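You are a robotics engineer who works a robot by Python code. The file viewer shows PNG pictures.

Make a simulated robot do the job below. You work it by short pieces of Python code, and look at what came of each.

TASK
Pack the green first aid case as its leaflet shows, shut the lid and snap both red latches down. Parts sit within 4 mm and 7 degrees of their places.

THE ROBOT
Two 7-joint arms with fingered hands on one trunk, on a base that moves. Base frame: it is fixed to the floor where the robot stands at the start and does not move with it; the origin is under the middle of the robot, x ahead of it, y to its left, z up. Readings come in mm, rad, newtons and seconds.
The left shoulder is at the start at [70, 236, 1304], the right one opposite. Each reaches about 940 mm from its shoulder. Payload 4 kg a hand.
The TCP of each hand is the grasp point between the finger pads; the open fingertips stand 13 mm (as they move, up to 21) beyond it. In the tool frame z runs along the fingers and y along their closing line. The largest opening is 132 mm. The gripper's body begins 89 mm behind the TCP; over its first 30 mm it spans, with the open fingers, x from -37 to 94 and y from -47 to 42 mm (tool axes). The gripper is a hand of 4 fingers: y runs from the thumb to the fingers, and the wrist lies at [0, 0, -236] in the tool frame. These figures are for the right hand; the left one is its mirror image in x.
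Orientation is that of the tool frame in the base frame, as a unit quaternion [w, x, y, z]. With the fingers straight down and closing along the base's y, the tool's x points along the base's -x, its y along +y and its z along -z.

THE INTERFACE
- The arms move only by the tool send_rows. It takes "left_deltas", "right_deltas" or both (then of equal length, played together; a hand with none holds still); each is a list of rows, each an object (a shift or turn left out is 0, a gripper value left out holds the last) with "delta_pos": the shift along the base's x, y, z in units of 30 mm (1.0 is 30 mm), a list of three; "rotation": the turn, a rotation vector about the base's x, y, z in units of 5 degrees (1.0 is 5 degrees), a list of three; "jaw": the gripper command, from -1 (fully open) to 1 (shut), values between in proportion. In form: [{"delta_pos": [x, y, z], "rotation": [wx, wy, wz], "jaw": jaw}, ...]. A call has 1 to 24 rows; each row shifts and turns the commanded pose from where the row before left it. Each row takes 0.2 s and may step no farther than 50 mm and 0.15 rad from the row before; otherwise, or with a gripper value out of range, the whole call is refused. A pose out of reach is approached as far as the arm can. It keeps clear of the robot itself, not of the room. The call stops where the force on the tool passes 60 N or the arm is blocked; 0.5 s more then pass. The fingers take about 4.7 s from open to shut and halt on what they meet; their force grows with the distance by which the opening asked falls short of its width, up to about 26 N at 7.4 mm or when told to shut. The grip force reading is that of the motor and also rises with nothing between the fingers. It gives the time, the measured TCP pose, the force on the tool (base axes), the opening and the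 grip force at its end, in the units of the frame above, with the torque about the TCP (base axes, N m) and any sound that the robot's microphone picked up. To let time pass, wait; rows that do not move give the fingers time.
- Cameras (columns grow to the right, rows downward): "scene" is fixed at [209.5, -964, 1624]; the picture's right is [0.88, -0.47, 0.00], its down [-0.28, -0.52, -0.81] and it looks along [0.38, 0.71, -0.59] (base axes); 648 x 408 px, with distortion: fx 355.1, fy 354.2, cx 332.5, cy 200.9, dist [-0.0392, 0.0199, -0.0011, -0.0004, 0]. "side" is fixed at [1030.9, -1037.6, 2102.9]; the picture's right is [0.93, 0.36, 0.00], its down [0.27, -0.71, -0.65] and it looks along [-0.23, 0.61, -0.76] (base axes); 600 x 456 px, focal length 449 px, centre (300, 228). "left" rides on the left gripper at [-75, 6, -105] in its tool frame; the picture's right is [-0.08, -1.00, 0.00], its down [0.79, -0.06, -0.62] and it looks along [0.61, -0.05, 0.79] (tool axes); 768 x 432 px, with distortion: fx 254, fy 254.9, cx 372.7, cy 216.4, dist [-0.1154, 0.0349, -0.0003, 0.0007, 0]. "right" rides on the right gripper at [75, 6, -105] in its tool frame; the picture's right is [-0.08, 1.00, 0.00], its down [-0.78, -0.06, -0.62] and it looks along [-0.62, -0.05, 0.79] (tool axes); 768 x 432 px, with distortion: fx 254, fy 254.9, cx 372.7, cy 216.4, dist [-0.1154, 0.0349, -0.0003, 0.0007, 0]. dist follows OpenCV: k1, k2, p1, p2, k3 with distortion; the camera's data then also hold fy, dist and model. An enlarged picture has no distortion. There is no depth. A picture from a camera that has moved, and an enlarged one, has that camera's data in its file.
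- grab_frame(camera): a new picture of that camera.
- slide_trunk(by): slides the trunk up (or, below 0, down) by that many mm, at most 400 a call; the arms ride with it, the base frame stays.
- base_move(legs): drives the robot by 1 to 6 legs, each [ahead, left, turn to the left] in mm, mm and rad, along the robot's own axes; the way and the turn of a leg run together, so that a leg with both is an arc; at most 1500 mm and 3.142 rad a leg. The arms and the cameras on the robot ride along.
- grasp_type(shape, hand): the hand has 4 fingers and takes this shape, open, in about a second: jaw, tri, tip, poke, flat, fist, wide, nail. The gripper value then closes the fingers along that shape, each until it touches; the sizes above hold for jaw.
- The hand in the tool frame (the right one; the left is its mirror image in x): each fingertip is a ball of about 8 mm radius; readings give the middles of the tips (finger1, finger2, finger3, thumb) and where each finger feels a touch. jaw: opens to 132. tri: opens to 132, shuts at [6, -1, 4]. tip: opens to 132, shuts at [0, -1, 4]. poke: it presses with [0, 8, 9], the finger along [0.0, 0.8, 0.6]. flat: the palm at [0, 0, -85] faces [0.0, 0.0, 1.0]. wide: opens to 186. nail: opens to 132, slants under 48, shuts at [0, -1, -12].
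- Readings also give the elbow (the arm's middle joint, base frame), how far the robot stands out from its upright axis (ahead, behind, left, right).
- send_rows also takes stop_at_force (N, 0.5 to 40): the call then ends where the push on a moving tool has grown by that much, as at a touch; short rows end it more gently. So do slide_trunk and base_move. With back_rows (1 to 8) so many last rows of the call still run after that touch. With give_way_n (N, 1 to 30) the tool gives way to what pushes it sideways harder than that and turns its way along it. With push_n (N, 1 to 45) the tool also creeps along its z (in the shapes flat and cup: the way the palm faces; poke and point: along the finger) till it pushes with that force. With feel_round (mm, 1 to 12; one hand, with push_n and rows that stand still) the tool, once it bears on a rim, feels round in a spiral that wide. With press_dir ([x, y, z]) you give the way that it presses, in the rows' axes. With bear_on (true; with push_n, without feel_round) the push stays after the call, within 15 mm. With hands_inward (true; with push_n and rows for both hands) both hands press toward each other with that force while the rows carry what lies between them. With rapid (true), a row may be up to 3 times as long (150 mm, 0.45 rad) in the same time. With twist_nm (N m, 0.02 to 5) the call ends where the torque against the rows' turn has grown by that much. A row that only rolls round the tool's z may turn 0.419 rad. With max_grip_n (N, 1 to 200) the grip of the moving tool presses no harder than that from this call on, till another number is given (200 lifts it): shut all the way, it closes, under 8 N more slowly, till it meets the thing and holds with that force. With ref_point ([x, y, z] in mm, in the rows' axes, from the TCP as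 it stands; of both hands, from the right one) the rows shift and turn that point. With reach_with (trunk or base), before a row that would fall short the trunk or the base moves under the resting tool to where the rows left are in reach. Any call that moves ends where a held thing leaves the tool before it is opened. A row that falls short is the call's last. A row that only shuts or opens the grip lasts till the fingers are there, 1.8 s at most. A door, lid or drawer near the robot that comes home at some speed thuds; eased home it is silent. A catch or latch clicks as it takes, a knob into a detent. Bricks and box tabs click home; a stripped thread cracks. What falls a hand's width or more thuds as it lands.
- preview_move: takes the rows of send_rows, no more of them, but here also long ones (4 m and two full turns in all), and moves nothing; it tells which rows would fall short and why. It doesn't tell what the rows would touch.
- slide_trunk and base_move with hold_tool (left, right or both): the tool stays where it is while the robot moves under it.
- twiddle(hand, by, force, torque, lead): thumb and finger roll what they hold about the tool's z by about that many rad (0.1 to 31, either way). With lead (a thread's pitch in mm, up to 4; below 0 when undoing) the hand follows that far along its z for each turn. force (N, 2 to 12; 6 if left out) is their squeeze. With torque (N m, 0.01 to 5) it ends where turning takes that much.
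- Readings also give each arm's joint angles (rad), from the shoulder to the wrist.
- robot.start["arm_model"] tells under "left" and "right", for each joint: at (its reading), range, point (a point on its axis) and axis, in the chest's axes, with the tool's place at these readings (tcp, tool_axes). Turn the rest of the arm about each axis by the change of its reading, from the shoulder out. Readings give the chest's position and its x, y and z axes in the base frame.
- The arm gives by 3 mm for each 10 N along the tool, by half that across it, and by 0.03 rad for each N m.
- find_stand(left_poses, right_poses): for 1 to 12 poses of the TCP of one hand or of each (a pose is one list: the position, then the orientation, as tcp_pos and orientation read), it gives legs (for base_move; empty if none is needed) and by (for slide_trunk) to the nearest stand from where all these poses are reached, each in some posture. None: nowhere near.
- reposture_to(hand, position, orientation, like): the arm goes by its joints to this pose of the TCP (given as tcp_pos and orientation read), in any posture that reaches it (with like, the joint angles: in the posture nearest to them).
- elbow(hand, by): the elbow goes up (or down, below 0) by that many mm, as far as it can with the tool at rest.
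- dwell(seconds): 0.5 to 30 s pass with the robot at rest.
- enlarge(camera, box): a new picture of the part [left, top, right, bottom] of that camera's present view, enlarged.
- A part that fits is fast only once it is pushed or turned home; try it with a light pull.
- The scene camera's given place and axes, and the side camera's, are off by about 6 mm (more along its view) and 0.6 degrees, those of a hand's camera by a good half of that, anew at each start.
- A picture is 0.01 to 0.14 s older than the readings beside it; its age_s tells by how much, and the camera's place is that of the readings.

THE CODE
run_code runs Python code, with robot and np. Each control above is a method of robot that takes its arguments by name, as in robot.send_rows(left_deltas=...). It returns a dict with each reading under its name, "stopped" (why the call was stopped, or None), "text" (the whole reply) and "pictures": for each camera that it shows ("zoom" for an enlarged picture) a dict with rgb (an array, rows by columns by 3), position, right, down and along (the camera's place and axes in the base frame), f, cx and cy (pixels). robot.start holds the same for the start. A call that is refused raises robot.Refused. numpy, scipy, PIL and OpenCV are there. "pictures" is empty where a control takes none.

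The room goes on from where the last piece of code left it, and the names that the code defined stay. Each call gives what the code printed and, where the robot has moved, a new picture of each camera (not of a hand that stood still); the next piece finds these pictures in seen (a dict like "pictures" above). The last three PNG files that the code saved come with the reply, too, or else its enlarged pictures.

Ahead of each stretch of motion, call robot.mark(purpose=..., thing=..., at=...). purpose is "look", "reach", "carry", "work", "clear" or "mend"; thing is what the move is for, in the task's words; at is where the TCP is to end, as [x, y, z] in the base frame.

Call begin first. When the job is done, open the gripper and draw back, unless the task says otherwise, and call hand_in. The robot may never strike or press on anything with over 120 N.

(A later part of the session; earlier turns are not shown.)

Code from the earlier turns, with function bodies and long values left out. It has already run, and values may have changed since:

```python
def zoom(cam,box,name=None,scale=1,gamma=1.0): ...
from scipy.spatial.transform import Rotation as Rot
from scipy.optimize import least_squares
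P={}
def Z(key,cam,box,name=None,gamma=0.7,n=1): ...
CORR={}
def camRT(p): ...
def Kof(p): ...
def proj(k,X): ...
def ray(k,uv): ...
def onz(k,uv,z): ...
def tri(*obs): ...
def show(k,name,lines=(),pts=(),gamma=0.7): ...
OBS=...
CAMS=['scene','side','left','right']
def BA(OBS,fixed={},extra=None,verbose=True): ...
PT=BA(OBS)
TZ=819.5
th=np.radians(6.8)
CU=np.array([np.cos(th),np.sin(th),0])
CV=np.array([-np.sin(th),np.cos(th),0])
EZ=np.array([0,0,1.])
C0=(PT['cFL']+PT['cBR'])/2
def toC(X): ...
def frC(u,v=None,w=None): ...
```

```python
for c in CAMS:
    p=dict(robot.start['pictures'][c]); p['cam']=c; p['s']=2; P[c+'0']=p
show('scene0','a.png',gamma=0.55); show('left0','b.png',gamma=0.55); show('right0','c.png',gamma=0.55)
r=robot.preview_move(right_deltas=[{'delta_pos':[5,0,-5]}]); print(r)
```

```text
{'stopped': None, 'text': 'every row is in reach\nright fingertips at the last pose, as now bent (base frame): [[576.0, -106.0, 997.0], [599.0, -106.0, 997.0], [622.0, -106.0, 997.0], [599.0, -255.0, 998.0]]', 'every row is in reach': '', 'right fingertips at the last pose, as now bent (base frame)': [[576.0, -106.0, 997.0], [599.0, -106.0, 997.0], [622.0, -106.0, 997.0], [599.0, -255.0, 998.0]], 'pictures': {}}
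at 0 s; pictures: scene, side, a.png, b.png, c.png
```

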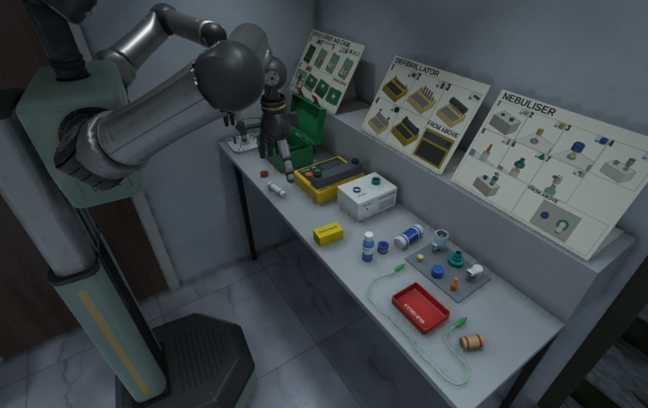

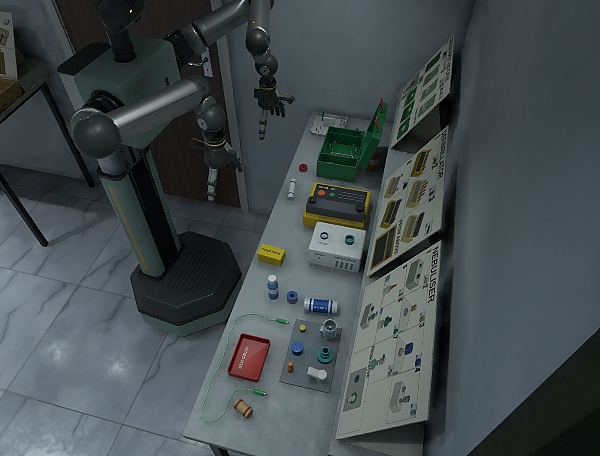

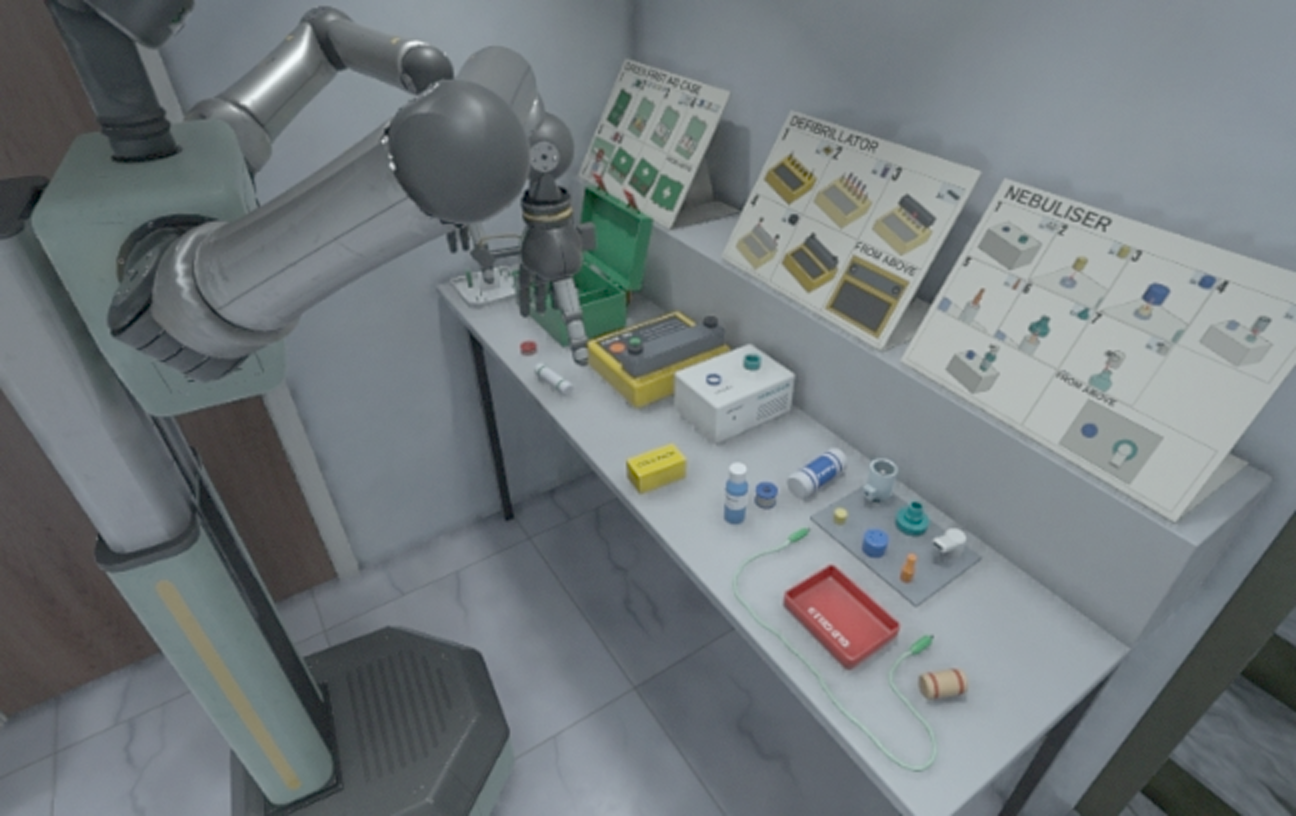

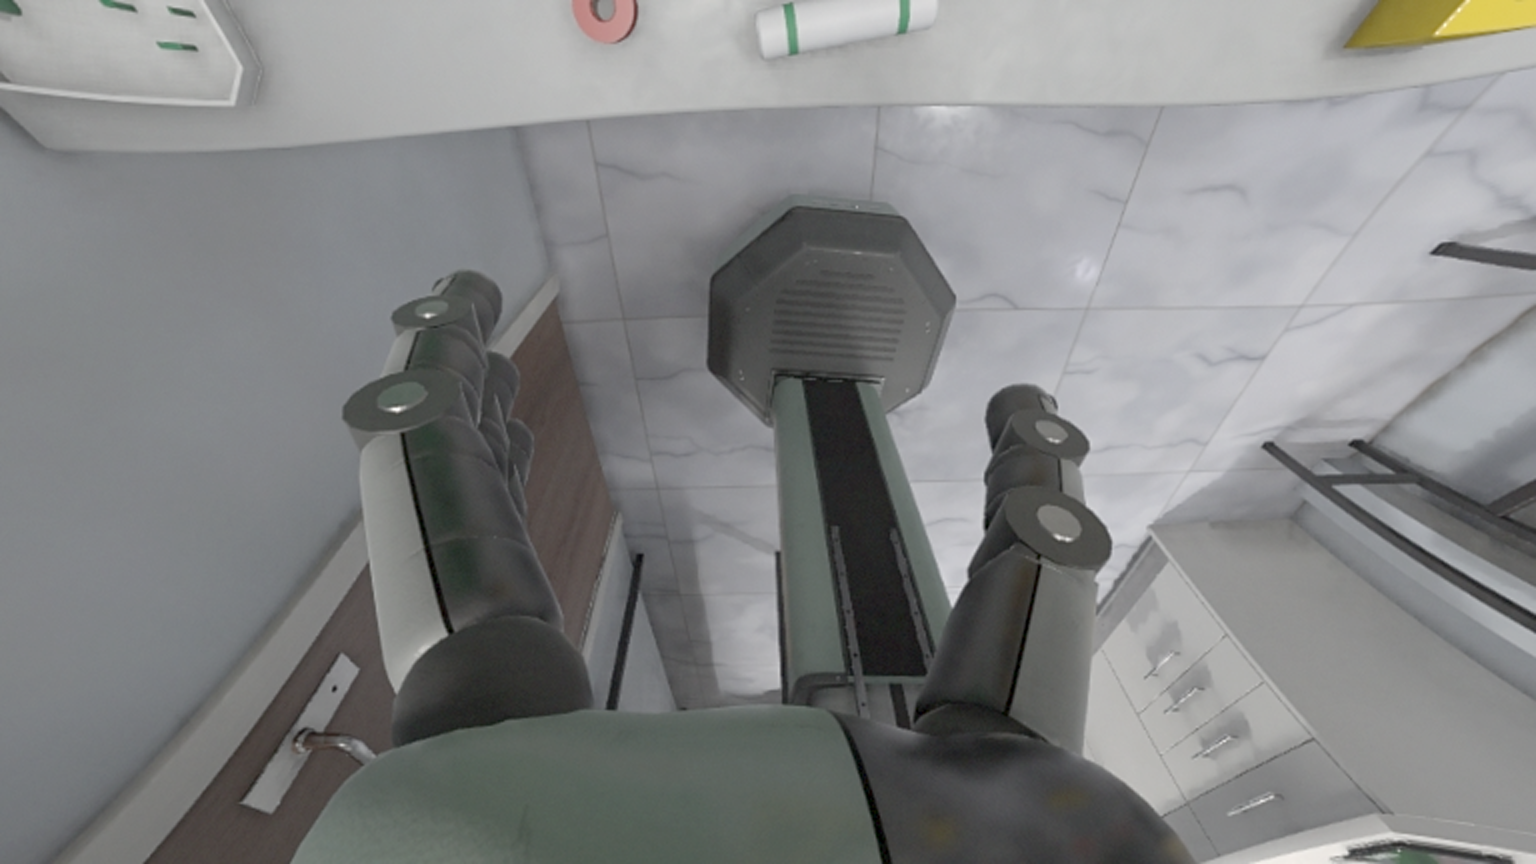

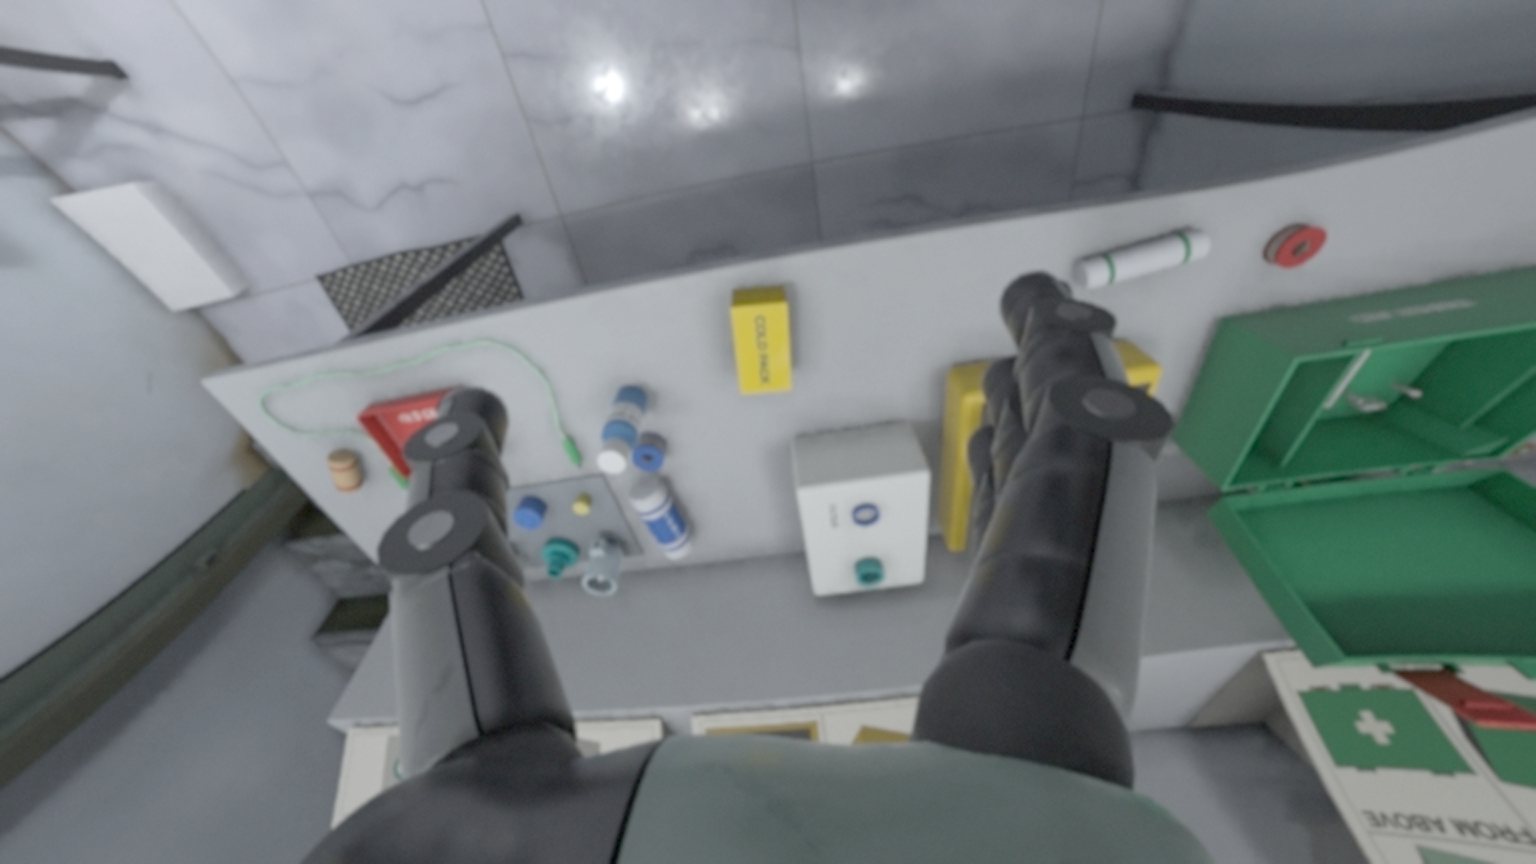

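```python
for k,uv in [('left0',(515,130)),('left0',(550,265)),('left0',(560,320)),('left0',(615,510)),('right0',(1185,20)),('right0',(1140,180)),('scene0',(400,555))]:
    X=onz(k,uv,0); print('wall',X,toC(X))
X,e=tri(('scene0',(729,90)),('side0',(908,181)));print('leaf top R',X,toC(X),e)
X,e=tri(('scene0',(625,59)),('side0',(908,67)));print('leaf top L',X,toC(X),e)
S=robot.start
def Rq(q): return Rot.from_quat([q[1],q[2],q[3],q[0]]).as_matrix()
def qR(R): q=Rot.from_matrix(R).as_quat(); return [q[3],q[0],q[1],q[2]]
def tool_on_x(k,uv,x,hand,S):
    t,v=ray(k,uv); R=Rq(S[hand+'_orientation']); p=np.array(S[hand+'_tcp_pos']); t=R.T@(t-p); v=R.T@v
    return t+v*(x-t[0])/v[0]
for n,uv,x in [('f PIP',(1110,405),36),('f DIP',(1075,314),33),('t PIP',(430,528),11),('t DIP',(441,435),10),('t tip',(470,418),0),('f tip',(1035,305),23)]:
    print(n,tool_on_x('right0',uv,x,'right',S))
def circle(c,r,ax=EZ,n=48):
    ax=np.array(ax,float);a=np.cross(ax,[0.3,0.9,0.1]);a/=np.linalg.norm(a);b=np.cross(ax,a)
    t=np.linspace(0,2*np.pi,n); return np.array(c)+r*(np.outer(np.cos(t),a)+np.outer(np.sin(t),b))
def cyl(c,ang,L,r,n=5):
    ax=np.array([np.cos(ang),np.sin(ang),0]); return [circle(np.array(c)+ax*s,r,ax) for s in np.linspace(-L/2,L/2,n)]
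def fitcyl(sil,ends,x0):
    # sil: silhouette pts; ends: (k,uv,sign) centres of the end faces
    def res(x):
        c=np.array([x[0],x[1],TZ+x[4]]); ax=np.array([np.cos(x[2]),np.sin(x[2]),0]); r=[]
        for k,uv in sil:
            t,v=ray(k,uv); n=np.cross(v,ax); n/=np.linalg.norm(n); r.append(abs((t-c)@n)-x[4])
        for k,uv,s in ends:
            t,v=ray(k,uv); r+=list(np.cross(c+ax*s*x[3]/2-t,v))
        return r
    s=least_squares(res,x0); return s.x,np.abs(s.fun).max()
bf,e=fitcyl([('sd1',(750,655)),('sd1',(950,678)),('sd1',(742,783)),('sd1',(942,805)),('sc2',(985,402)),('sc2',(1110,316)),('sc2',(1052,516)),('sc2',(1188,420))],[('sc2',(955,499),-1),('sd1',(686,715),-1),('sd1',(1007,746),1)],[823,-290,0.3,110,21]); print('film',bf,np.degrees(bf[2]),e)
tb,e=fitcyl([('sd2',(405,628)),('sd2',(463,683)),('sd2',(357,692)),('sd2',(416,744)),('sc3',(790,566)),('sc3',(880,553)),('sc3',(815,664)),('sc3',(908,651))],[('sc3',(767,618),-1),('sd2',(459,735),1)],[725,-700,-0.5,50,18]); print('tan',tb,np.degrees(tb[2]),e)
gz,e=fitcyl([('l1',(862,66)),('l1',(880,261)),('l1',(1252,173)),('l1',(1100,13)),('sc1',(672,644)),('sc1',(752,698)),('sc1',(643,683)),('sc1',(722,739))],[('sc1',(767,741),-1),('r2',(312,223),-1),('l1',(762,186),1)],[540,165,1.6,100,14]); print('gauze',gz,np.degrees(gz[2]),e)
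def cylp(x): return cyl([x[0],x[1],TZ+x[4]],x[2],x[3],x[4],2)
bb=PT['bbtop']; bt=PT['bttop']
L=cylp(bf)+[circle(bb,13.5),circle([bb[0],bb[1],TZ+2],18.5),circle(bt,18.5),circle([bt[0],bt[1],TZ],18.5),circle(bt,7.5)]
show('sd1','a.png',L); show('sd2','b.png',cylp(tb))
am=frC(136.5,-2,0)
show('sd6','c.png',[circle(am+EZ*2,22),circle(am+EZ*103,13.5),circle(am+EZ*83,13.5)],gamma=0.5)
```

```text
wall [353.23 701.8    0.  ] [-275.37  333.4  -819.5 ]
wall [ 55.77 664.27   0.  ] [-575.17  331.35 -819.5 ]
wall [-91.27 658.62   0.  ] [-721.85  343.15 -819.5 ]
wall [-796.13  571.17    0.  ] [-1432.11   339.77  -819.5 ]
wall [360.33 713.2    0.  ] [-266.97  343.87 -819.5 ]
wall [659.43 742.     0.  ] [  33.44  337.05 -819.5 ]
wall [152.22 673.26   0.  ] [-478.34  328.85 -819.5 ]
leaf top R [1036.1   355.36 1279.04] [361.68 -91.47 459.54] [0.9, 0.9]
leaf top L [ 978.65  744.76 1281.02] [350.74 302.   461.52] [0.3, 0.3]
f PIP [ 36.    49.29 -53.02]
f DIP [ 33.    62.15 -20.92]
t PIP [ 11.   -58.14 -46.21]
t DIP [ 10.   -71.45 -16.54]
t tip [  0.   -77.89   4.08]
f tip [23.   68.68  4.37]
film [ 823.4  -310.11    0.24  107.92   20.83] 13.785406915376907 0.8509292628218645
tan [ 729.64 -688.6    -0.34   52.06   14.78] -19.502029338292207 1.2082368620238189
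gauze [537.03 160.52   1.83 103.55  12.22] 104.71767741972873 1.5900851886515657
at 0 s; pictures: a.png, b.png, c.png
```

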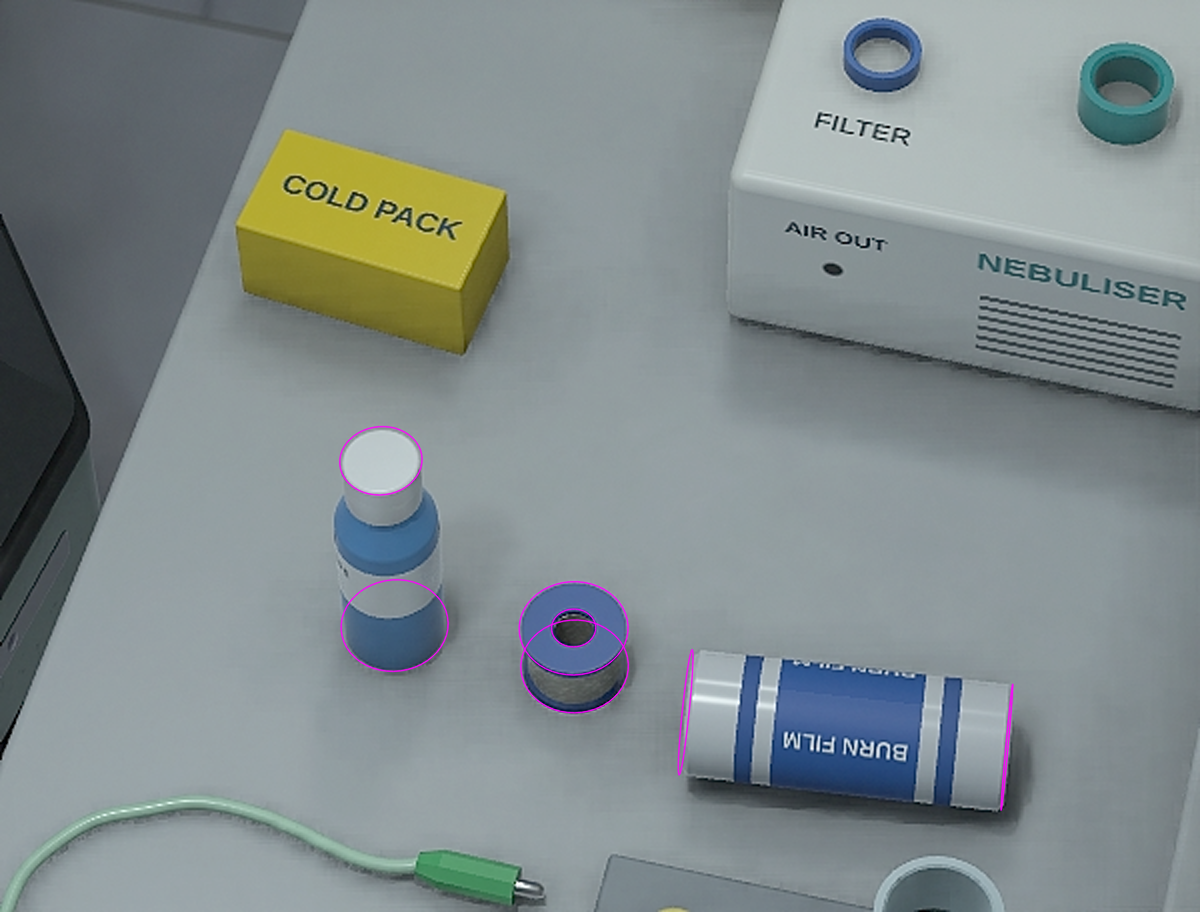

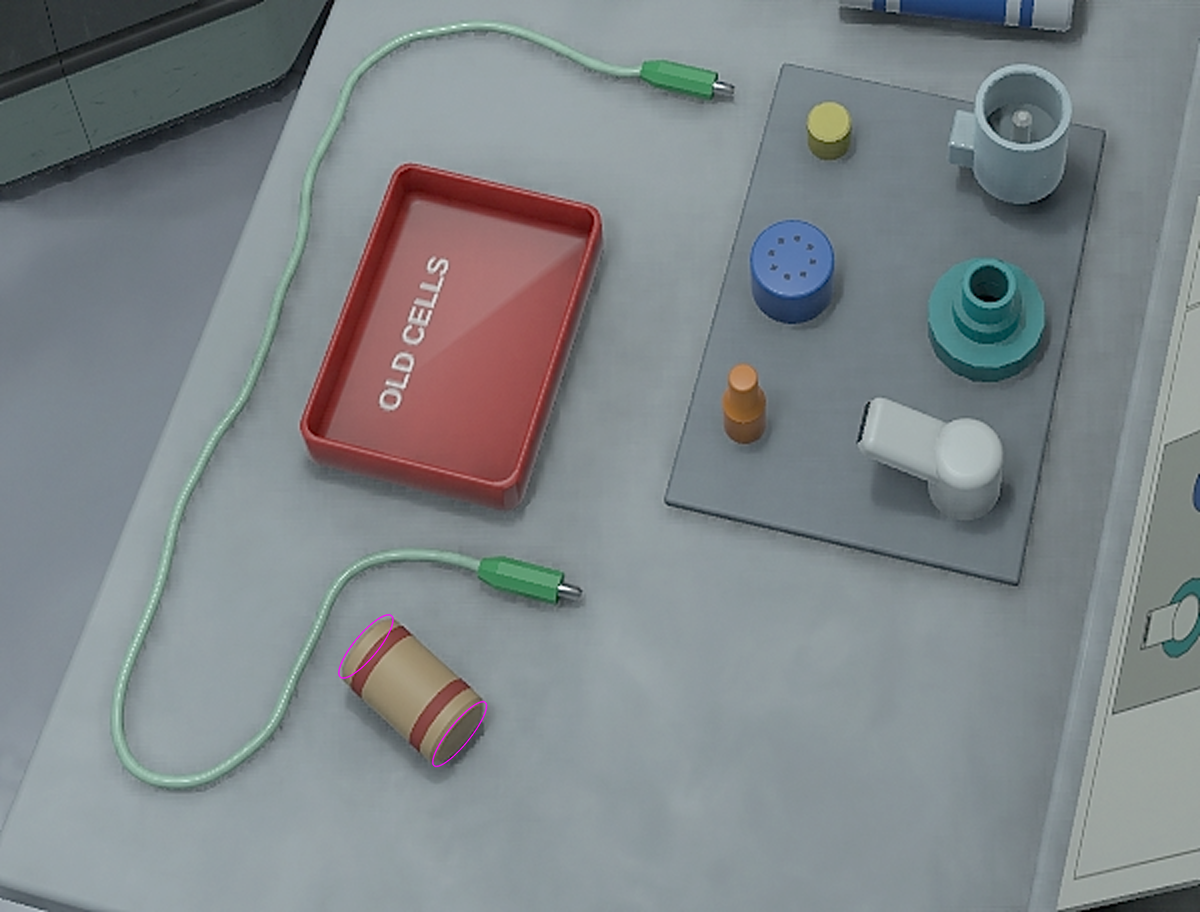

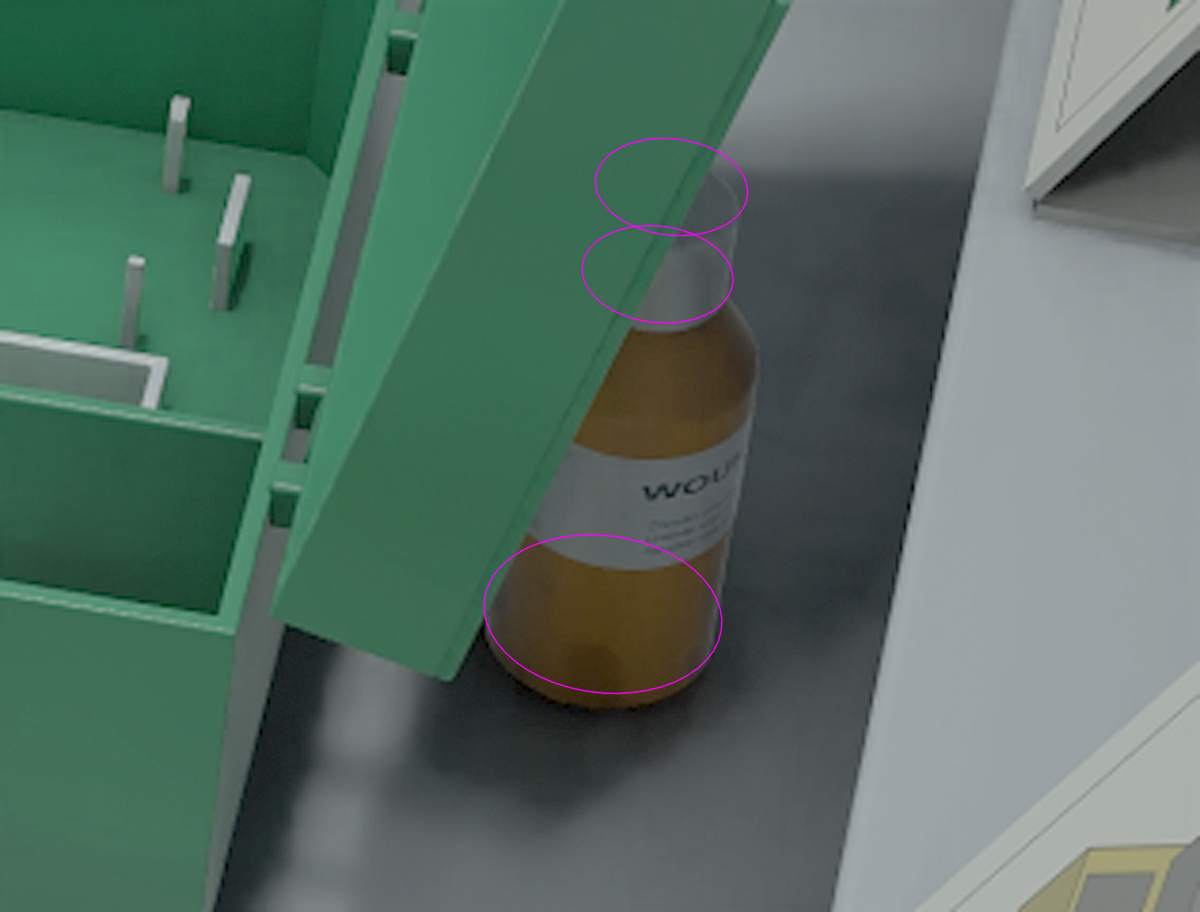

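```python
AM=robot.start['arm_model']
R0=np.diag([-1.,1,-1])
def Rz(d): return Rot.from_euler('z',d,degrees=True).as_matrix()
def Rax(ax,d): return Rot.from_rotvec(np.array(ax,float)*np.radians(d)).as_matrix()
def Rd(yaw): return Rz(yaw)@R0
def rod(a,t):
    K=np.array([[0,-a[2],a[1]],[a[2],0,-a[0]],[-a[1],a[0],0]]); return np.eye(3)+np.sin(t)*K+(1-np.cos(t))*K@K
def fk(h,q,ch):
    m=AM[h]; R=ch[1].copy(); t=ch[0].copy(); pts=[];axs=[]
    for i in range(7):
        p=np.array(m['point'][i]); a=np.array(m['axis'][i]); a=a/np.linalg.norm(a)
        pts.append(R@p+t); axs.append(R@a); Ri=rod(a,q[i]-m['at'][i]); t=t+R@(p-Ri@p); R=R@Ri
    return R@np.array(m['tcp'])+t,R@np.array(m['tool_axes']).T,np.array(pts),np.array(axs)
def chest(x,y,hd,z=1303): return (np.array([x,y,z],float),Rz(hd))
def chestS(S): return (np.array(S['chest position'],float),np.array(S['chest axes']).T)
def ik(h,p,R,ch,q0,it=150):
    q=np.array(q0,float); lo,hi=np.array(AM[h]['range']).T; lo=lo+0.005; hi=hi-0.005
    for i in range(it):
        t,Rt,pts,axs=fk(h,q,ch); e=np.r_[p-t,300*Rot.from_matrix(R@Rt.T).as_rotvec()]
        if np.linalg.norm(e)<0.3: break
        J=np.r_[np.cross(axs,t-pts).T,300*axs.T]; es=e*min(1,30/np.linalg.norm(e)); free=np.ones(7,bool)
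        for _ in range(4):
            Jf=J*free; dq=Jf.T@np.linalg.solve(Jf@Jf.T+100*np.eye(6),es)
            bad=((q<=lo+1e-6)&(dq<0))|((q>=hi-1e-6)&(dq>0))
            if not bad.any(): break
            free&=~bad
        q=np.clip(q+dq,lo,hi)
    return q,np.linalg.norm(e),pts
for h in('left','right'):
    t,R,pts,_=fk(h,S[h+'_joint angles'],chestS(S)); print(t,S[h+'_tcp_pos'],pts[3])
RP=[('film',[823,-310,845],Rd(13.8)),('filmP',frC(-3.7,72.5,30),Rax(CU,12)@Rd(6.8)),('cp',[595,-177,853],Rd(1)),('cpP',frC(0,4,37),Rd(6.8)),('bb',[661,-316,916],Rd(6.8)),('bbP',frC(40,-82,100),Rd(6.8)),('tan',[730,-689,838],Rd(-19.5)),('peg',frC(35,-6,130),Rd(6.8)),('gauze',[537,160,836],Rd(104.7)),('amberR',frC(136,-6,97),Rd(6.8))]
LP=[('tray',frC(-100,223,42),Rd(4.5)),('mid',frC(-100,150,170),Rd(95)),('trayP',frC(0,35,100),Rd(186.8)),('amber',frC(136,-6,97),Rd(186.8)),('amberP',frC(-35,-82,100),Rd(186.8)),('gauze',[537,160,836],Rd(104.7))]
for st in [(250,60,7,1303),(250,60,7,1150),(270,100,7,1200)]:
    ch=chest(*st); print(st)
    for h,PP in(('right',RP),('left',LP)):
        q=S[h+'_joint angles']
        for n,p,R in PP:
            q,e,pts=ik(h,np.array(p,float),R,ch,q); print(' ',h,n,round(e,1),q,'elbow',toC(pts[3]))
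print(robot.find_stand(right_poses=[list(map(float,p))+qR(R) for n,p,R in RP[:-1]],left_poses=[list(map(float,p))+qR(R) for n,p,R in LP])['text'])
print(robot.find_stand(right_poses=[list(map(float,p))+qR(R) for n,p,R in RP[:6]],left_poses=[list(map(float,p))+qR(R) for n,p,R in LP])['text'])
```

```text
[ 434.61  211.17 1094.69] [436.0, 211.3, 1092.4] [ 303.46  466.56 1422.74]
[ 447.66 -180.54 1152.52] [449.9, -178.8, 1151.1] [ 305.84 -433.07 1469.93]
(250, 60, 7, 1303)
  right film 0.0 [ 1.69  0.94 -2.27  1.45 -0.98  0.14  0.42] elbow [-160.3  -791.88  490.74]
  right filmP 115.1 [ 1.12 -0.4  -1.47  0.81 -1.21 -0.39  1.1 ] elbow [-107.93 -363.37  354.72]
  right cp 0.0 [ 1.08  1.14 -1.56  2.31 -1.38 -0.44  1.23] elbow [-231.48 -828.42  402.58]
  right cpP 111.9 [ 1.08 -0.4  -1.35  0.74 -1.46 -0.54  1.09] elbow [ -99.64 -363.25  374.59]
  right bb 0.2 [ 1.39  1.46 -1.64  2.11 -1.37 -0.14  0.64] elbow [-317.66 -868.66  469.64]
  right bbP 18.5 [ 1.42 -0.4  -1.59  0.83 -1.46 -0.13  1.22] elbow [ -83.21 -363.1   437.12]
  right tan 0.2 [ 1.2   1.   -2.42  0.24 -0.76  0.97  0.25] elbow [-203.43 -807.37  387.36]
  right peg 66.3 [ 1.4  -0.4  -1.46  0.91 -1.46 -0.23  1.27] elbow [ -83.17 -363.27  436.77]
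  right gauze 0.0 [ 1.29 -0.03 -1.83  1.85 -1.41 -0.34  0.19] elbow [ -57.2  -484.43  380.02]
  right amberR 105.5 [ 1.41 -0.4  -1.62  0.65 -1.32 -0.08  1.03] elbow [ -80.7  -363.99  453.07]
  left tray 0.0 [ 1.78  1.53 -2.22  1.86 -1.15 -0.11 -2.88] elbow [-346.82  289.92  474.08]
  left mid 7.5 [ 2.48  1.46 -2.56  2.16 -1.46  0.03 -0.95] elbow [-335.09  287.25  512.46]
  left trayP 0.0 [ 1.97  0.93 -2.37  1.97 -1.05  0.04  0.96] elbow [-174.05  210.02  551.77]
  left amber 0.0 [ 1.83  0.57 -2.3   1.44 -1.01  0.29  0.87] elbow [-89.91 113.62 542.05]
  left amberP 0.1 [ 1.88  0.7  -2.23  2.13 -1.06 -0.03  1.34] elbow [-116.2   150.18  552.19]
  left gauze 0.3 [ 1.65  0.15 -2.26  2.19 -0.95 -0.3   0.48] elbow [-41.7  -25.39 492.57]
(250, 60, 7, 1150)
  right film 0.1 [ 2.01  1.02 -2.21  1.59 -1.31  0.22  0.41] elbow [-194.58 -809.22  401.41]
  right filmP 141.1 [ 1.71 -0.4  -1.85  1.08 -1.2   0.42  1.5 ] elbow [ -79.74 -363.09  322.78]
  right cp 13.0 [ 1.89  1.16 -1.88  2.51 -1.46  0.09  1.44] elbow [-224.52 -832.52  374.81]
  right cpP 65.1 [ 1.59 -0.4  -1.53  1.06 -1.46 -0.02  1.46] elbow [ -79.69 -363.11  337.94]
  right bb 28.3 [ 2.62  1.25 -2.56  2.18 -1.46  0.25  0.8 ] elbow [-301.49 -851.56  426.23]
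  right bbP 16.2 [ 1.86 -0.4  -1.73  0.97 -1.46  0.37  1.37] elbow [ -91.07 -363.51  414.94]
  right tan 0.5 [ 1.69  1.05 -2.56  0.29 -1.32  0.86 -0.21] elbow [-195.8  -818.66  327.23]
  right peg 65.6 [ 1.84 -0.4  -1.58  0.99 -1.46  0.25  1.43] elbow [ -91.26 -363.14  414.92]
  right gauze 0.0 [ 1.74 -0.04 -1.71  2.09 -1.36  0.08  0.43] elbow [ -46.39 -480.43  387.53]
  right amberR 95.9 [ 1.69 -0.4  -1.49  0.73 -1.46  0.03  1.14] elbow [ -82.15 -363.2   370.8 ]
  left tray 44.9 [ 2.46  1.43 -2.56  1.89 -1.46  0.08 -2.78] elbow [-327.98  285.44  366.12]
  left mid 68.1 [ 2.74  1.1  -2.56  2.15 -1.46  0.42 -0.78] elbow [-298.61  245.95  480.03]
  left trayP 0.0 [ 2.39  0.92 -2.39  2.05 -1.25  0.35  0.99] elbow [-219.24  208.95  481.16]
  left amber 0.0 [ 2.16  0.56 -2.35  1.52 -1.16  0.52  0.86] elbow [-123.13  109.99  483.82]
  left amberP 0.2 [ 2.29  0.73 -2.18  2.23 -1.18  0.35  1.4 ] elbow [-170.78  157.52  499.43]
  left gauze 0.0 [ 2.07  0.23 -2.05  2.44 -0.98  0.07  0.67] elbow [-80.98  -1.94 485.37]
(270, 100, 7, 1200)
  right film 0.0 [ 1.94  1.11 -2.25  1.59 -1.23  0.16  0.33] elbow [-191.48 -790.19  426.99]
  right filmP 91.9 [ 1.36 -0.4  -1.49  0.96 -1.46 -0.13  1.3 ] elbow [ -54.97 -326.42  367.46]
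  right cp 11.0 [ 1.61  1.34 -1.79  2.51 -1.46 -0.11  1.26] elbow [-252.89 -820.88  378.88]
  right cpP 36.7 [ 1.5  -0.4  -1.59  1.09 -1.46 -0.06  1.49] elbow [ -55.79 -325.74  359.43]
  right bb 43.5 [ 2.48  1.4  -2.56  2.12 -1.46  0.09  0.66] elbow [-293.65 -828.72  426.21]
  right bbP 0.0 [ 1.99 -0.35 -2.03  1.28 -1.09  0.55  1.68] elbow [ -68.98 -342.87  498.13]
  right tan 19.1 [ 1.3   0.99 -2.56  0.04 -1.05  1.19 -0.08] elbow [-191.41 -792.34  352.7 ]
  right peg 184.3 [ 1.44 -0.4   0.06  0.04 -1.46 -1.34  0.27] elbow [ -40.66 -356.45  371.53]
  right gauze 256.1 [ 1.04 -0.4   0.12  0.04 -1.46 -1.78 -1.4 ] elbow [ -69.39 -358.11  246.05]
  right amberR 137.9 [ 1.44 -0.4  -0.01  0.04 -1.38 -1.34  0.26] elbow [ -44.18 -347.93  380.73]
  left tray 24.1 [ 2.41  1.55 -2.56  2.08 -1.46 -0.05 -2.67] elbow [-330.61  328.33  381.04]
  left mid 41.3 [ 2.71  1.2  -2.56  2.34 -1.46  0.33 -0.64] elbow [-283.03  298.73  500.14]
  left trayP 0.1 [ 2.28  0.89 -2.39  2.17 -1.15  0.23  1.15] elbow [-171.96  237.68  518.22]
  left amber 0.0 [ 2.09  0.55 -2.33  1.65 -1.07  0.4   1.02] elbow [-88.09 145.32 516.49]
  left amberP 0.2 [ 2.17  0.63 -2.18  2.29 -1.09  0.21  1.56] elbow [-110.9   165.73  533.73]
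  left gauze 0.3 [ 1.94  0.04 -2.09  2.36 -0.96 -0.06  0.77] elbow [-34.7  -32.04 493.97]
legs: None
by: None
legs: [[225.0, 225.0, 0.0], [0.0, 0.0, 0.262]]
by: -100.0
at 0 s; pictures: scene, side
```

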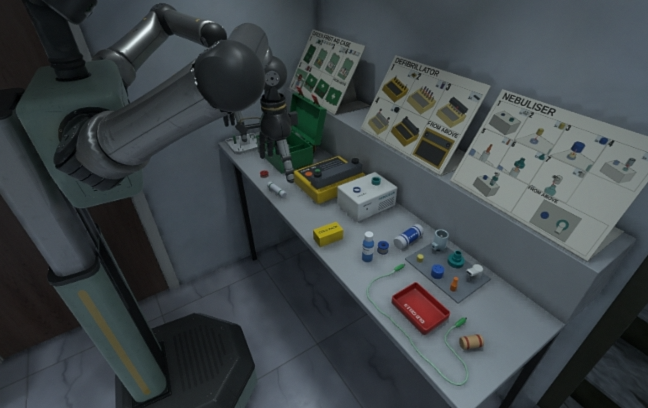

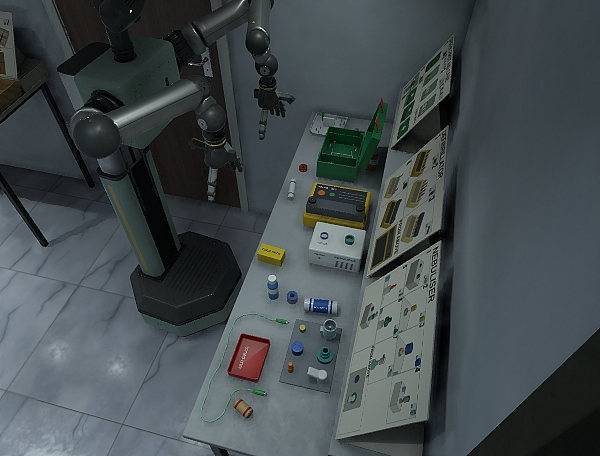

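```python
def rodv(a,t):
    K=np.array([[0,-a[2],a[1]],[a[2],0,-a[0]],[-a[1],a[0],0]]); t=np.asarray(t)[:,None,None]
    return np.eye(3)+np.sin(t)*K+(1-np.cos(t))*(K@K)
def mv(R,v): return np.einsum('nij,nj->ni',R,np.broadcast_to(v,(len(R),3)))
def wrap(a): return (a+np.pi)%(2*np.pi)-np.pi
def solve_dot(a,v,w,c):
    # (rot(a,t) v).w = c
    v,w=np.broadcast_arrays(v,w); va=(v@a); wa=(w@a)
    A=(v*w).sum(-1)-va*wa; B=(np.cross(a,v)*w).sum(-1); C=c-va*wa
    ph=np.arctan2(B,A); x=C/np.hypot(A,B); d=np.arccos(np.where(np.abs(x)<=1,x,np.nan)); return ph+d,ph-d
def ang_to(a,v,w):
    v,w=np.broadcast_arrays(v,w); return np.arctan2(np.cross(v,w)@a,(v*w).sum(-1)-(v@a)*(w@a))
def fam(h,p,R,ch,N=60):
    m=AM[h]; Pn=np.array(m['point']); A=np.array(m['axis']); A/=np.linalg.norm(A,axis=1)[:,None]; at=np.array(m['at']); lo,hi=np.array(m['range']).T
    T0=np.array(m['tool_axes']).T; G=ch[1].T@R@T0.T; pc=ch[1].T@(np.array(p)-ch[0]); Sh=Pn[1]
    W=pc+G@(Pn[5]-np.array(m['tcp'])); D=np.linalg.norm(W-Sh)
    t5=np.linspace(lo[4],hi[4],N)-at[4]; R5=rodv(A[4],t5); w5=Pn[4]+mv(R5,Pn[5]-Pn[4])-Pn[3]; s=Sh-Pn[3]
    out=[]
    for t4 in solve_dot(A[3],w5,s,((w5*w5).sum(1)+s@s-D*D)/2):
        q4=wrap(t4+at[3])
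        if not np.any(q4>0): continue
        R4=rodv(A[3],t4); R45=R4@R5; w=Pn[3]+mv(R4,w5); sl=mv(R45.transpose(0,2,1),Sh-w); st=G.T@(Sh-W)
        for t6 in solve_dot(A[5],A[6],sl,st@A[6]):
            R6=rodv(A[5],t6); t7=ang_to(A[6],st,mv(R6.transpose(0,2,1),sl)); Rs=G@(R45@R6@rodv(A[6],t7)).transpose(0,2,1)
            d=mv(Rs,A[2])
            for t2 in solve_dot(A[1],A[2],np.broadcast_to(A[0],d.shape),d@A[0]):
                R2=rodv(A[1],t2); t1=ang_to(A[0],mv(R2,A[2]),d); R3=(rodv(A[0],t1)@R2).transpose(0,2,1)@Rs; t3=ang_to(A[2],A[3],mv(R3,A[3]))
                q=wrap(np.c_[t1,t2,t3,t4,t5,t6,t7]+at); el=(Sh+mv(Rs,Pn[3]-Sh))@ch[1].T+ch[0]
                mg=np.minimum(q-lo,hi-q).min(1); ok=mg>=-1e-6
                out.append(np.c_[q,el,mg][ok])
    return np.concatenate(out) if out else np.zeros((0,11))
def best(h,p,R,ch,vmax=245):
    F=fam(h,p,R,ch); F=F[(F[:,2]<0)&(F[:,4]<0.3)]
    if len(F): F=F[(toC(F[:,7:10])[:,1]<vmax)&(F[:,9]>1000)]
    if not len(F): return None
    return F[F[:,10].argmax()]
b=best('right',RP[0][1],RP[0][2],chest(250,60,7)); print(b,fk('right',b[:7],chest(250,60,7))[:2])
import itertools,time
t0=time.time(); res=[]
for x,y,hd,z in itertools.product([220,270,320],[50,100,150,200,250],[0,7,15,23,30],[1250,1303,1380]):
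    ch=chest(x,y,hd,z); ms=[]
    for h,PP in(('right',RP),('left',LP)):
        for n,p,R in PP:
            b=best(h,p,R,ch); ms.append(-1 if b is None else b[10])
    res.append([x,y,hd,z]+ms)
res=np.array(res); print(time.time()-t0,[n for n,_,_ in RP+LP])
for cols in ([0,1,2,3,4,5],[0,1,2,3,4,5,13,14],[10,11,12],[6,7]):
    sc=res[:,4:][:,cols].min(1); print(cols); print(res[np.argsort(-sc)[:6]])
```

```text
[   1.59    0.97   -2.09    1.43   -1.07    0.08    0.36  593.51 -409.36 1291.73    0.4 ] (array([ 823.01, -309.98,  845.  ]), array([[-0.97, -0.24,  0.  ],
       [-0.24,  0.97,  0.  ],
       [-0.  , -0.  , -1.  ]]))
3.2141928672790527 ['film', 'filmP', 'cp', 'cpP', 'bb', 'bbP', 'tan', 'peg', 'gauze', 'amberR', 'tray', 'mid', 'trayP', 'amber', 'amberP', 'gauze']
[0, 1, 2, 3, 4, 5]
[[ 220.    250.     23.   1380.      0.6     0.56    0.54    0.45    0.7     0.42   -1.      0.42    0.31    0.4     0.17   -1.      0.44    0.1     0.26
     0.16]
 [ 220.    200.     30.   1380.      0.7     0.57    0.44    0.45    0.59    0.42   -1.      0.42    0.31    0.4     0.18   -1.      0.42    0.03    0.25
     0.2 ]
 [ 270.    250.     23.   1380.      0.65    0.55    0.45    0.45    0.62    0.42   -1.      0.43    0.25    0.42    0.17   -1.      0.34    0.26    0.3
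     0.25]
 [ 220.    250.     30.   1380.      0.75    0.59    0.53    0.45    0.62    0.4    -1.      0.41    0.26    0.42    0.17   -1.      0.35   -1.      0.15
     0.1 ]
 [ 220.    200.     23.   1380.      0.6     0.45    0.45    0.4     0.7     0.43   -1.      0.42    0.37    0.35    0.17   -1.      0.43    0.18    0.35
     0.26]
 [ 220.    250.     23.   1303.      0.4     0.55    0.4     0.43    0.56    0.4    -1.      0.41    0.1     0.4    -1.     -1.      0.44    0.12    0.27
    -1.  ]]
[0, 1, 2, 3, 4, 5, 13, 14]
[[ 270.    250.     15.   1380.      0.59    0.42    0.46    0.36    0.74    0.43   -1.      0.4     0.3     0.35   -1.     -1.      0.27    0.42    0.4
     0.25]
 [ 220.    250.     15.   1303.      0.4     0.44    0.42    0.4     0.64    0.41   -1.      0.42    0.18    0.33   -1.     -1.      0.32    0.36    0.4
     0.06]
 [ 270.    200.     23.   1380.      0.65    0.45    0.36    0.4     0.61    0.43   -1.      0.43    0.3     0.4     0.16   -1.      0.38    0.35    0.4
     0.25]
 [ 320.    250.     15.   1380.      0.6     0.4     0.38    0.35    0.66    0.43   -1.      0.38    0.24    0.37   -1.     -1.      0.21    0.44    0.4
     0.24]
 [ 220.    250.     15.   1380.      0.55    0.42    0.57    0.38    0.76    0.43   -1.      0.4     0.38    0.29    0.16   -1.      0.33    0.33    0.39
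     0.23]
 [ 270.    250.     15.   1303.      0.4     0.42    0.31    0.37    0.59    0.43   -1.      0.41    0.08    0.37   -1.     -1.      0.24    0.4     0.41
     0.05]]
[10, 11, 12]
[[ 220.     50.      7.   1303.      0.4    -1.      0.28   -1.      0.24   -1.      0.01   -1.      0.3    -1.      0.34    0.4     0.33    0.35    0.35
     0.39]
 [ 270.     50.      0.   1380.      0.5    -1.      0.4    -1.      0.4    -1.     -1.     -1.      0.24   -1.      0.31    0.3     0.4     0.4     0.37
     0.4 ]
 [ 220.     50.      0.   1303.      0.4    -1.      0.35   -1.      0.3    -1.     -1.     -1.      0.21   -1.      0.42    0.34    0.29    0.35    0.34
     0.31]
 [ 220.     50.      7.   1250.      0.35   -1.      0.18   -1.      0.29   -1.      0.01   -1.      0.3    -1.      0.39    0.38    0.27    0.3     0.35
     0.29]
 [ 270.     50.      7.   1303.      0.4    -1.      0.15   -1.      0.28   -1.      0.38   -1.      0.25   -1.      0.38    0.27    0.3     0.35    0.32
     0.27]
 [ 270.     50.      7.   1250.      0.35   -1.      0.03   -1.      0.23   -1.      0.31   -1.      0.25   -1.      0.37    0.26    0.25    0.31    0.26
     0.16]]
[6, 7]
[[ 320.    100.     30.   1303.      0.65    0.3    -1.      0.27    0.19    0.45    0.33    0.33    0.2     0.32   -1.     -1.      0.4     0.4     0.45
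     0.2 ]
 [ 320.    100.     30.   1250.      0.57    0.3    -1.      0.28    0.11    0.45    0.32    0.34    0.08    0.33   -1.     -1.      0.4     0.4     0.41
     0.2 ]
 [ 270.    100.     30.   1250.      0.65    0.35   -1.      0.32    0.23    0.43    0.31    0.36    0.11    0.31   -1.      0.      0.4     0.34    0.45
     0.21]
 [ 270.     50.     30.   1250.      0.63    0.19   -1.      0.19    0.12    0.42    0.78    0.22    0.25    0.08   -1.      0.25    0.38    0.35    0.44
     0.33]
 [ 270.     50.     30.   1303.      0.71    0.17   -1.      0.17    0.19    0.41    0.46    0.22    0.35    0.1    -1.      0.25    0.4     0.35    0.43
     0.33]
 [ 270.    100.     23.   1250.      0.65    0.19   -1.      0.18    0.24    0.4     0.33    0.21    0.19    0.08   -1.     -1.      0.37    0.36    0.45
     0.29]]
at 0 s; pictures: none, as the robot has not moved
```

```python
print('cup',tri(('sd2',(1023,105)),('scene0',(883,466))))
print('port',tri(('sd2',(963,128)),('r1',(314,790))))
print('knob2',toC(tri(('sc4',(1118,683)),('side0',(720,416)))[0]))
HG=np.array([83.,0,86.5])
def lidax(a):
    a=np.radians(a); return -np.cos(a)*CU+np.sin(a)*EZ, np.sin(a)*CU+np.cos(a)*EZ
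def lidpt(a,s,v,n):
    d,nn=lidax(a); return frC(HG)+s*d+v*CV+n*nn
def lidposeR(a,t=40,s=125,v=-108,sg=1):
    d,n=lidax(a); z=np.cos(np.radians(t))*CV-np.sin(np.radians(t))*d; y=-n*sg; x=np.cross(y,z)
    return lidpt(a,s,v,16),np.c_[x,y,z]
print(lidposeR(104))
RP2=RP[:6]+[('lid104',)+lidposeR(104),('lid70',)+lidposeR(70),('lid30',)+lidposeR(30),('lid104b',)+lidposeR(104,sg=-1),('lid70b',)+lidposeR(70,sg=-1),('lid30b',)+lidposeR(30,sg=-1),('cpUp',[600,-150,980],Rd(3))]
LP2=[('park',frC(-170,60,250),Rd(180)),('amber',frC(136,-6,97),Rax(CV,-6)@Rd(186.8)),('amberUp',frC(-100,20,370),Rd(186.8)),('amberP',frC(-35,-82,100),Rd(186.8))]
res=[]
for x,y,hd,z in itertools.product([220,245,270,295],[100,130,160,190,220],[15,19,23,27,31],[1303,1340,1380]):
    ch=chest(x,y,hd,z); ms=[]
    for h,PP in(('right',RP2),('left',LP2)):
        for n,p,R in PP:
            b=best(h,p,R,ch,220); ms.append(-1 if b is None else b[10])
    res.append([x,y,hd,z]+ms)
res=np.array(res); print([n for n,_,_ in RP2+LP2]); np.set_printoptions(linewidth=220)
for cols in ([0,1,2,3,4,5,12,14,16],[0,1,2,3,4,5,12,13,14,16]):
    sc=res[:,4:][:,cols].min(1); print(res[np.argsort(-sc)[:12]])
```

```text
cup (array([ 880.28, -390.9 ,  894.28]), [1.1, 1.1])
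port (array([ 856.23, -394.71,  863.04]), [0.6, 0.6])
knob2 [ 129.98 -355.18  113.48]
(array([ 806.78,  311.36, 1023.42]), array([[-0.11, -0.96, -0.25],
       [-0.66, -0.11,  0.74],
       [-0.74,  0.24, -0.62]]))
['film', 'filmP', 'cp', 'cpP', 'bb', 'bbP', 'lid104', 'lid70', 'lid30', 'lid104b', 'lid70b', 'lid30b', 'cpUp', 'park', 'amber', 'amberUp', 'amberP']
[[ 220.    220.     15.   1380.      0.55    0.35    0.52    0.31    0.75    0.43    0.8     0.54    0.4     0.5     0.54    0.4     0.24    0.      0.45    0.23    0.44]
 [ 220.    220.     19.   1380.      0.57    0.42    0.5     0.38    0.75    0.43    0.81    0.49    0.36    0.49    0.49    0.36    0.22    0.06    0.37    0.27    0.38]
 [ 220.    220.     23.   1380.      0.6     0.5     0.48    0.45    0.7     0.43    0.84    0.44    0.32    0.48    0.44    0.32    0.2     0.11    0.27    0.35    0.32]
 [ 220.    190.     15.   1380.      0.55    0.24    0.49    0.23    0.75    0.43    0.8     0.57    0.42    0.5     0.57    0.42    0.2    -1.      0.45    0.22    0.44]
 [ 220.    220.     15.   1340.      0.49    0.35    0.44    0.32    0.7     0.42    0.8     0.47    0.29    0.45    0.47    0.29    0.18   -1.      0.44    0.23    0.45]
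 [ 245.    220.     15.   1380.      0.55    0.35    0.46    0.3     0.75    0.44    0.81    0.46    0.35    0.47    0.46    0.35    0.18   -1.      0.45    0.15    0.44]
 [ 220.    190.     19.   1380.      0.55    0.34    0.45    0.31    0.74    0.43    0.83    0.51    0.39    0.48    0.52    0.39    0.17    0.01    0.42    0.27    0.44]
 [ 245.    220.     19.   1380.      0.6     0.42    0.45    0.38    0.72    0.43    0.84    0.42    0.32    0.46    0.42    0.32    0.16   -1.      0.43    0.21    0.4 ]
 [ 220.    220.     19.   1340.      0.5     0.43    0.42    0.39    0.67    0.42    0.8     0.42    0.24    0.44    0.42    0.24    0.16    0.03    0.39    0.32    0.39]
 [ 220.    190.     23.   1380.      0.6     0.43    0.43    0.39    0.7     0.43    0.84    0.47    0.35    0.46    0.47    0.35    0.15    0.06    0.32    0.35    0.38]
 [ 245.    220.     23.   1380.      0.63    0.5     0.44    0.45    0.65    0.43    0.84    0.37    0.28    0.45    0.37    0.28    0.15    0.03    0.34    0.26    0.35]
 [ 220.    220.     27.   1380.      0.65    0.57    0.47    0.45    0.63    0.42    0.84    0.4     0.29    0.47    0.4     0.29    0.2     0.16    0.14    0.41    0.25]]
[[ 220.    220.     27.   1380.      0.65    0.57    0.47    0.45    0.63    0.42    0.84    0.4     0.29    0.47    0.4     0.29    0.2     0.16    0.14    0.41    0.25]
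 [ 220.    220.     27.   1340.      0.55    0.55    0.4     0.45    0.55    0.4     0.8     0.33    0.18    0.41    0.33    0.18    0.14    0.14    0.17    0.41    0.26]
 [ 245.    220.     31.   1380.      0.8     0.57    0.43    0.45    0.57    0.41    0.78    0.27    0.23    0.45    0.27    0.23    0.15    0.13    0.12    0.38    0.22]
 [ 220.    220.     23.   1380.      0.6     0.5     0.48    0.45    0.7     0.43    0.84    0.44    0.32    0.48    0.44    0.32    0.2     0.11    0.27    0.35    0.32]
 [ 220.    190.     27.   1380.      0.65    0.5     0.42    0.45    0.63    0.43    0.84    0.42    0.31    0.45    0.42    0.31    0.14    0.11    0.19    0.41    0.31]
 [ 220.    190.     31.   1380.      0.7     0.58    0.42    0.45    0.58    0.42    0.86    0.38    0.28    0.45    0.38    0.28    0.14    0.18    0.09    0.47    0.25]
 [ 220.    220.     27.   1303.      0.46    0.55    0.33    0.43    0.48    0.4     0.8     0.27    0.08    0.35    0.27    0.08    0.09    0.13    0.19    0.36    0.26]
 [ 220.    220.     23.   1340.      0.5     0.5     0.41    0.44    0.62    0.41    0.8     0.37    0.21    0.42    0.37    0.21    0.14    0.09    0.29    0.35    0.33]
 [ 220.    190.     23.   1340.      0.5     0.44    0.35    0.4     0.62    0.41    0.81    0.4     0.24    0.4     0.4     0.24    0.09    0.09    0.34    0.36    0.38]
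 [ 245.    220.     27.   1380.      0.7     0.56    0.43    0.45    0.6     0.42    0.83    0.33    0.25    0.45    0.33    0.25    0.14    0.08    0.25    0.32    0.28]
 [ 245.    190.     27.   1380.      0.65    0.5     0.38    0.45    0.59    0.43    0.85    0.35    0.28    0.44    0.35    0.28    0.08    0.08    0.3     0.32    0.34]
 [ 220.    160.     31.   1380.      0.7     0.51    0.37    0.45    0.58    0.43    0.88    0.4     0.31    0.45    0.4     0.31    0.08    0.15    0.13    0.48    0.3 ]]
at 0 s; pictures: none, as the robot has not moved
```

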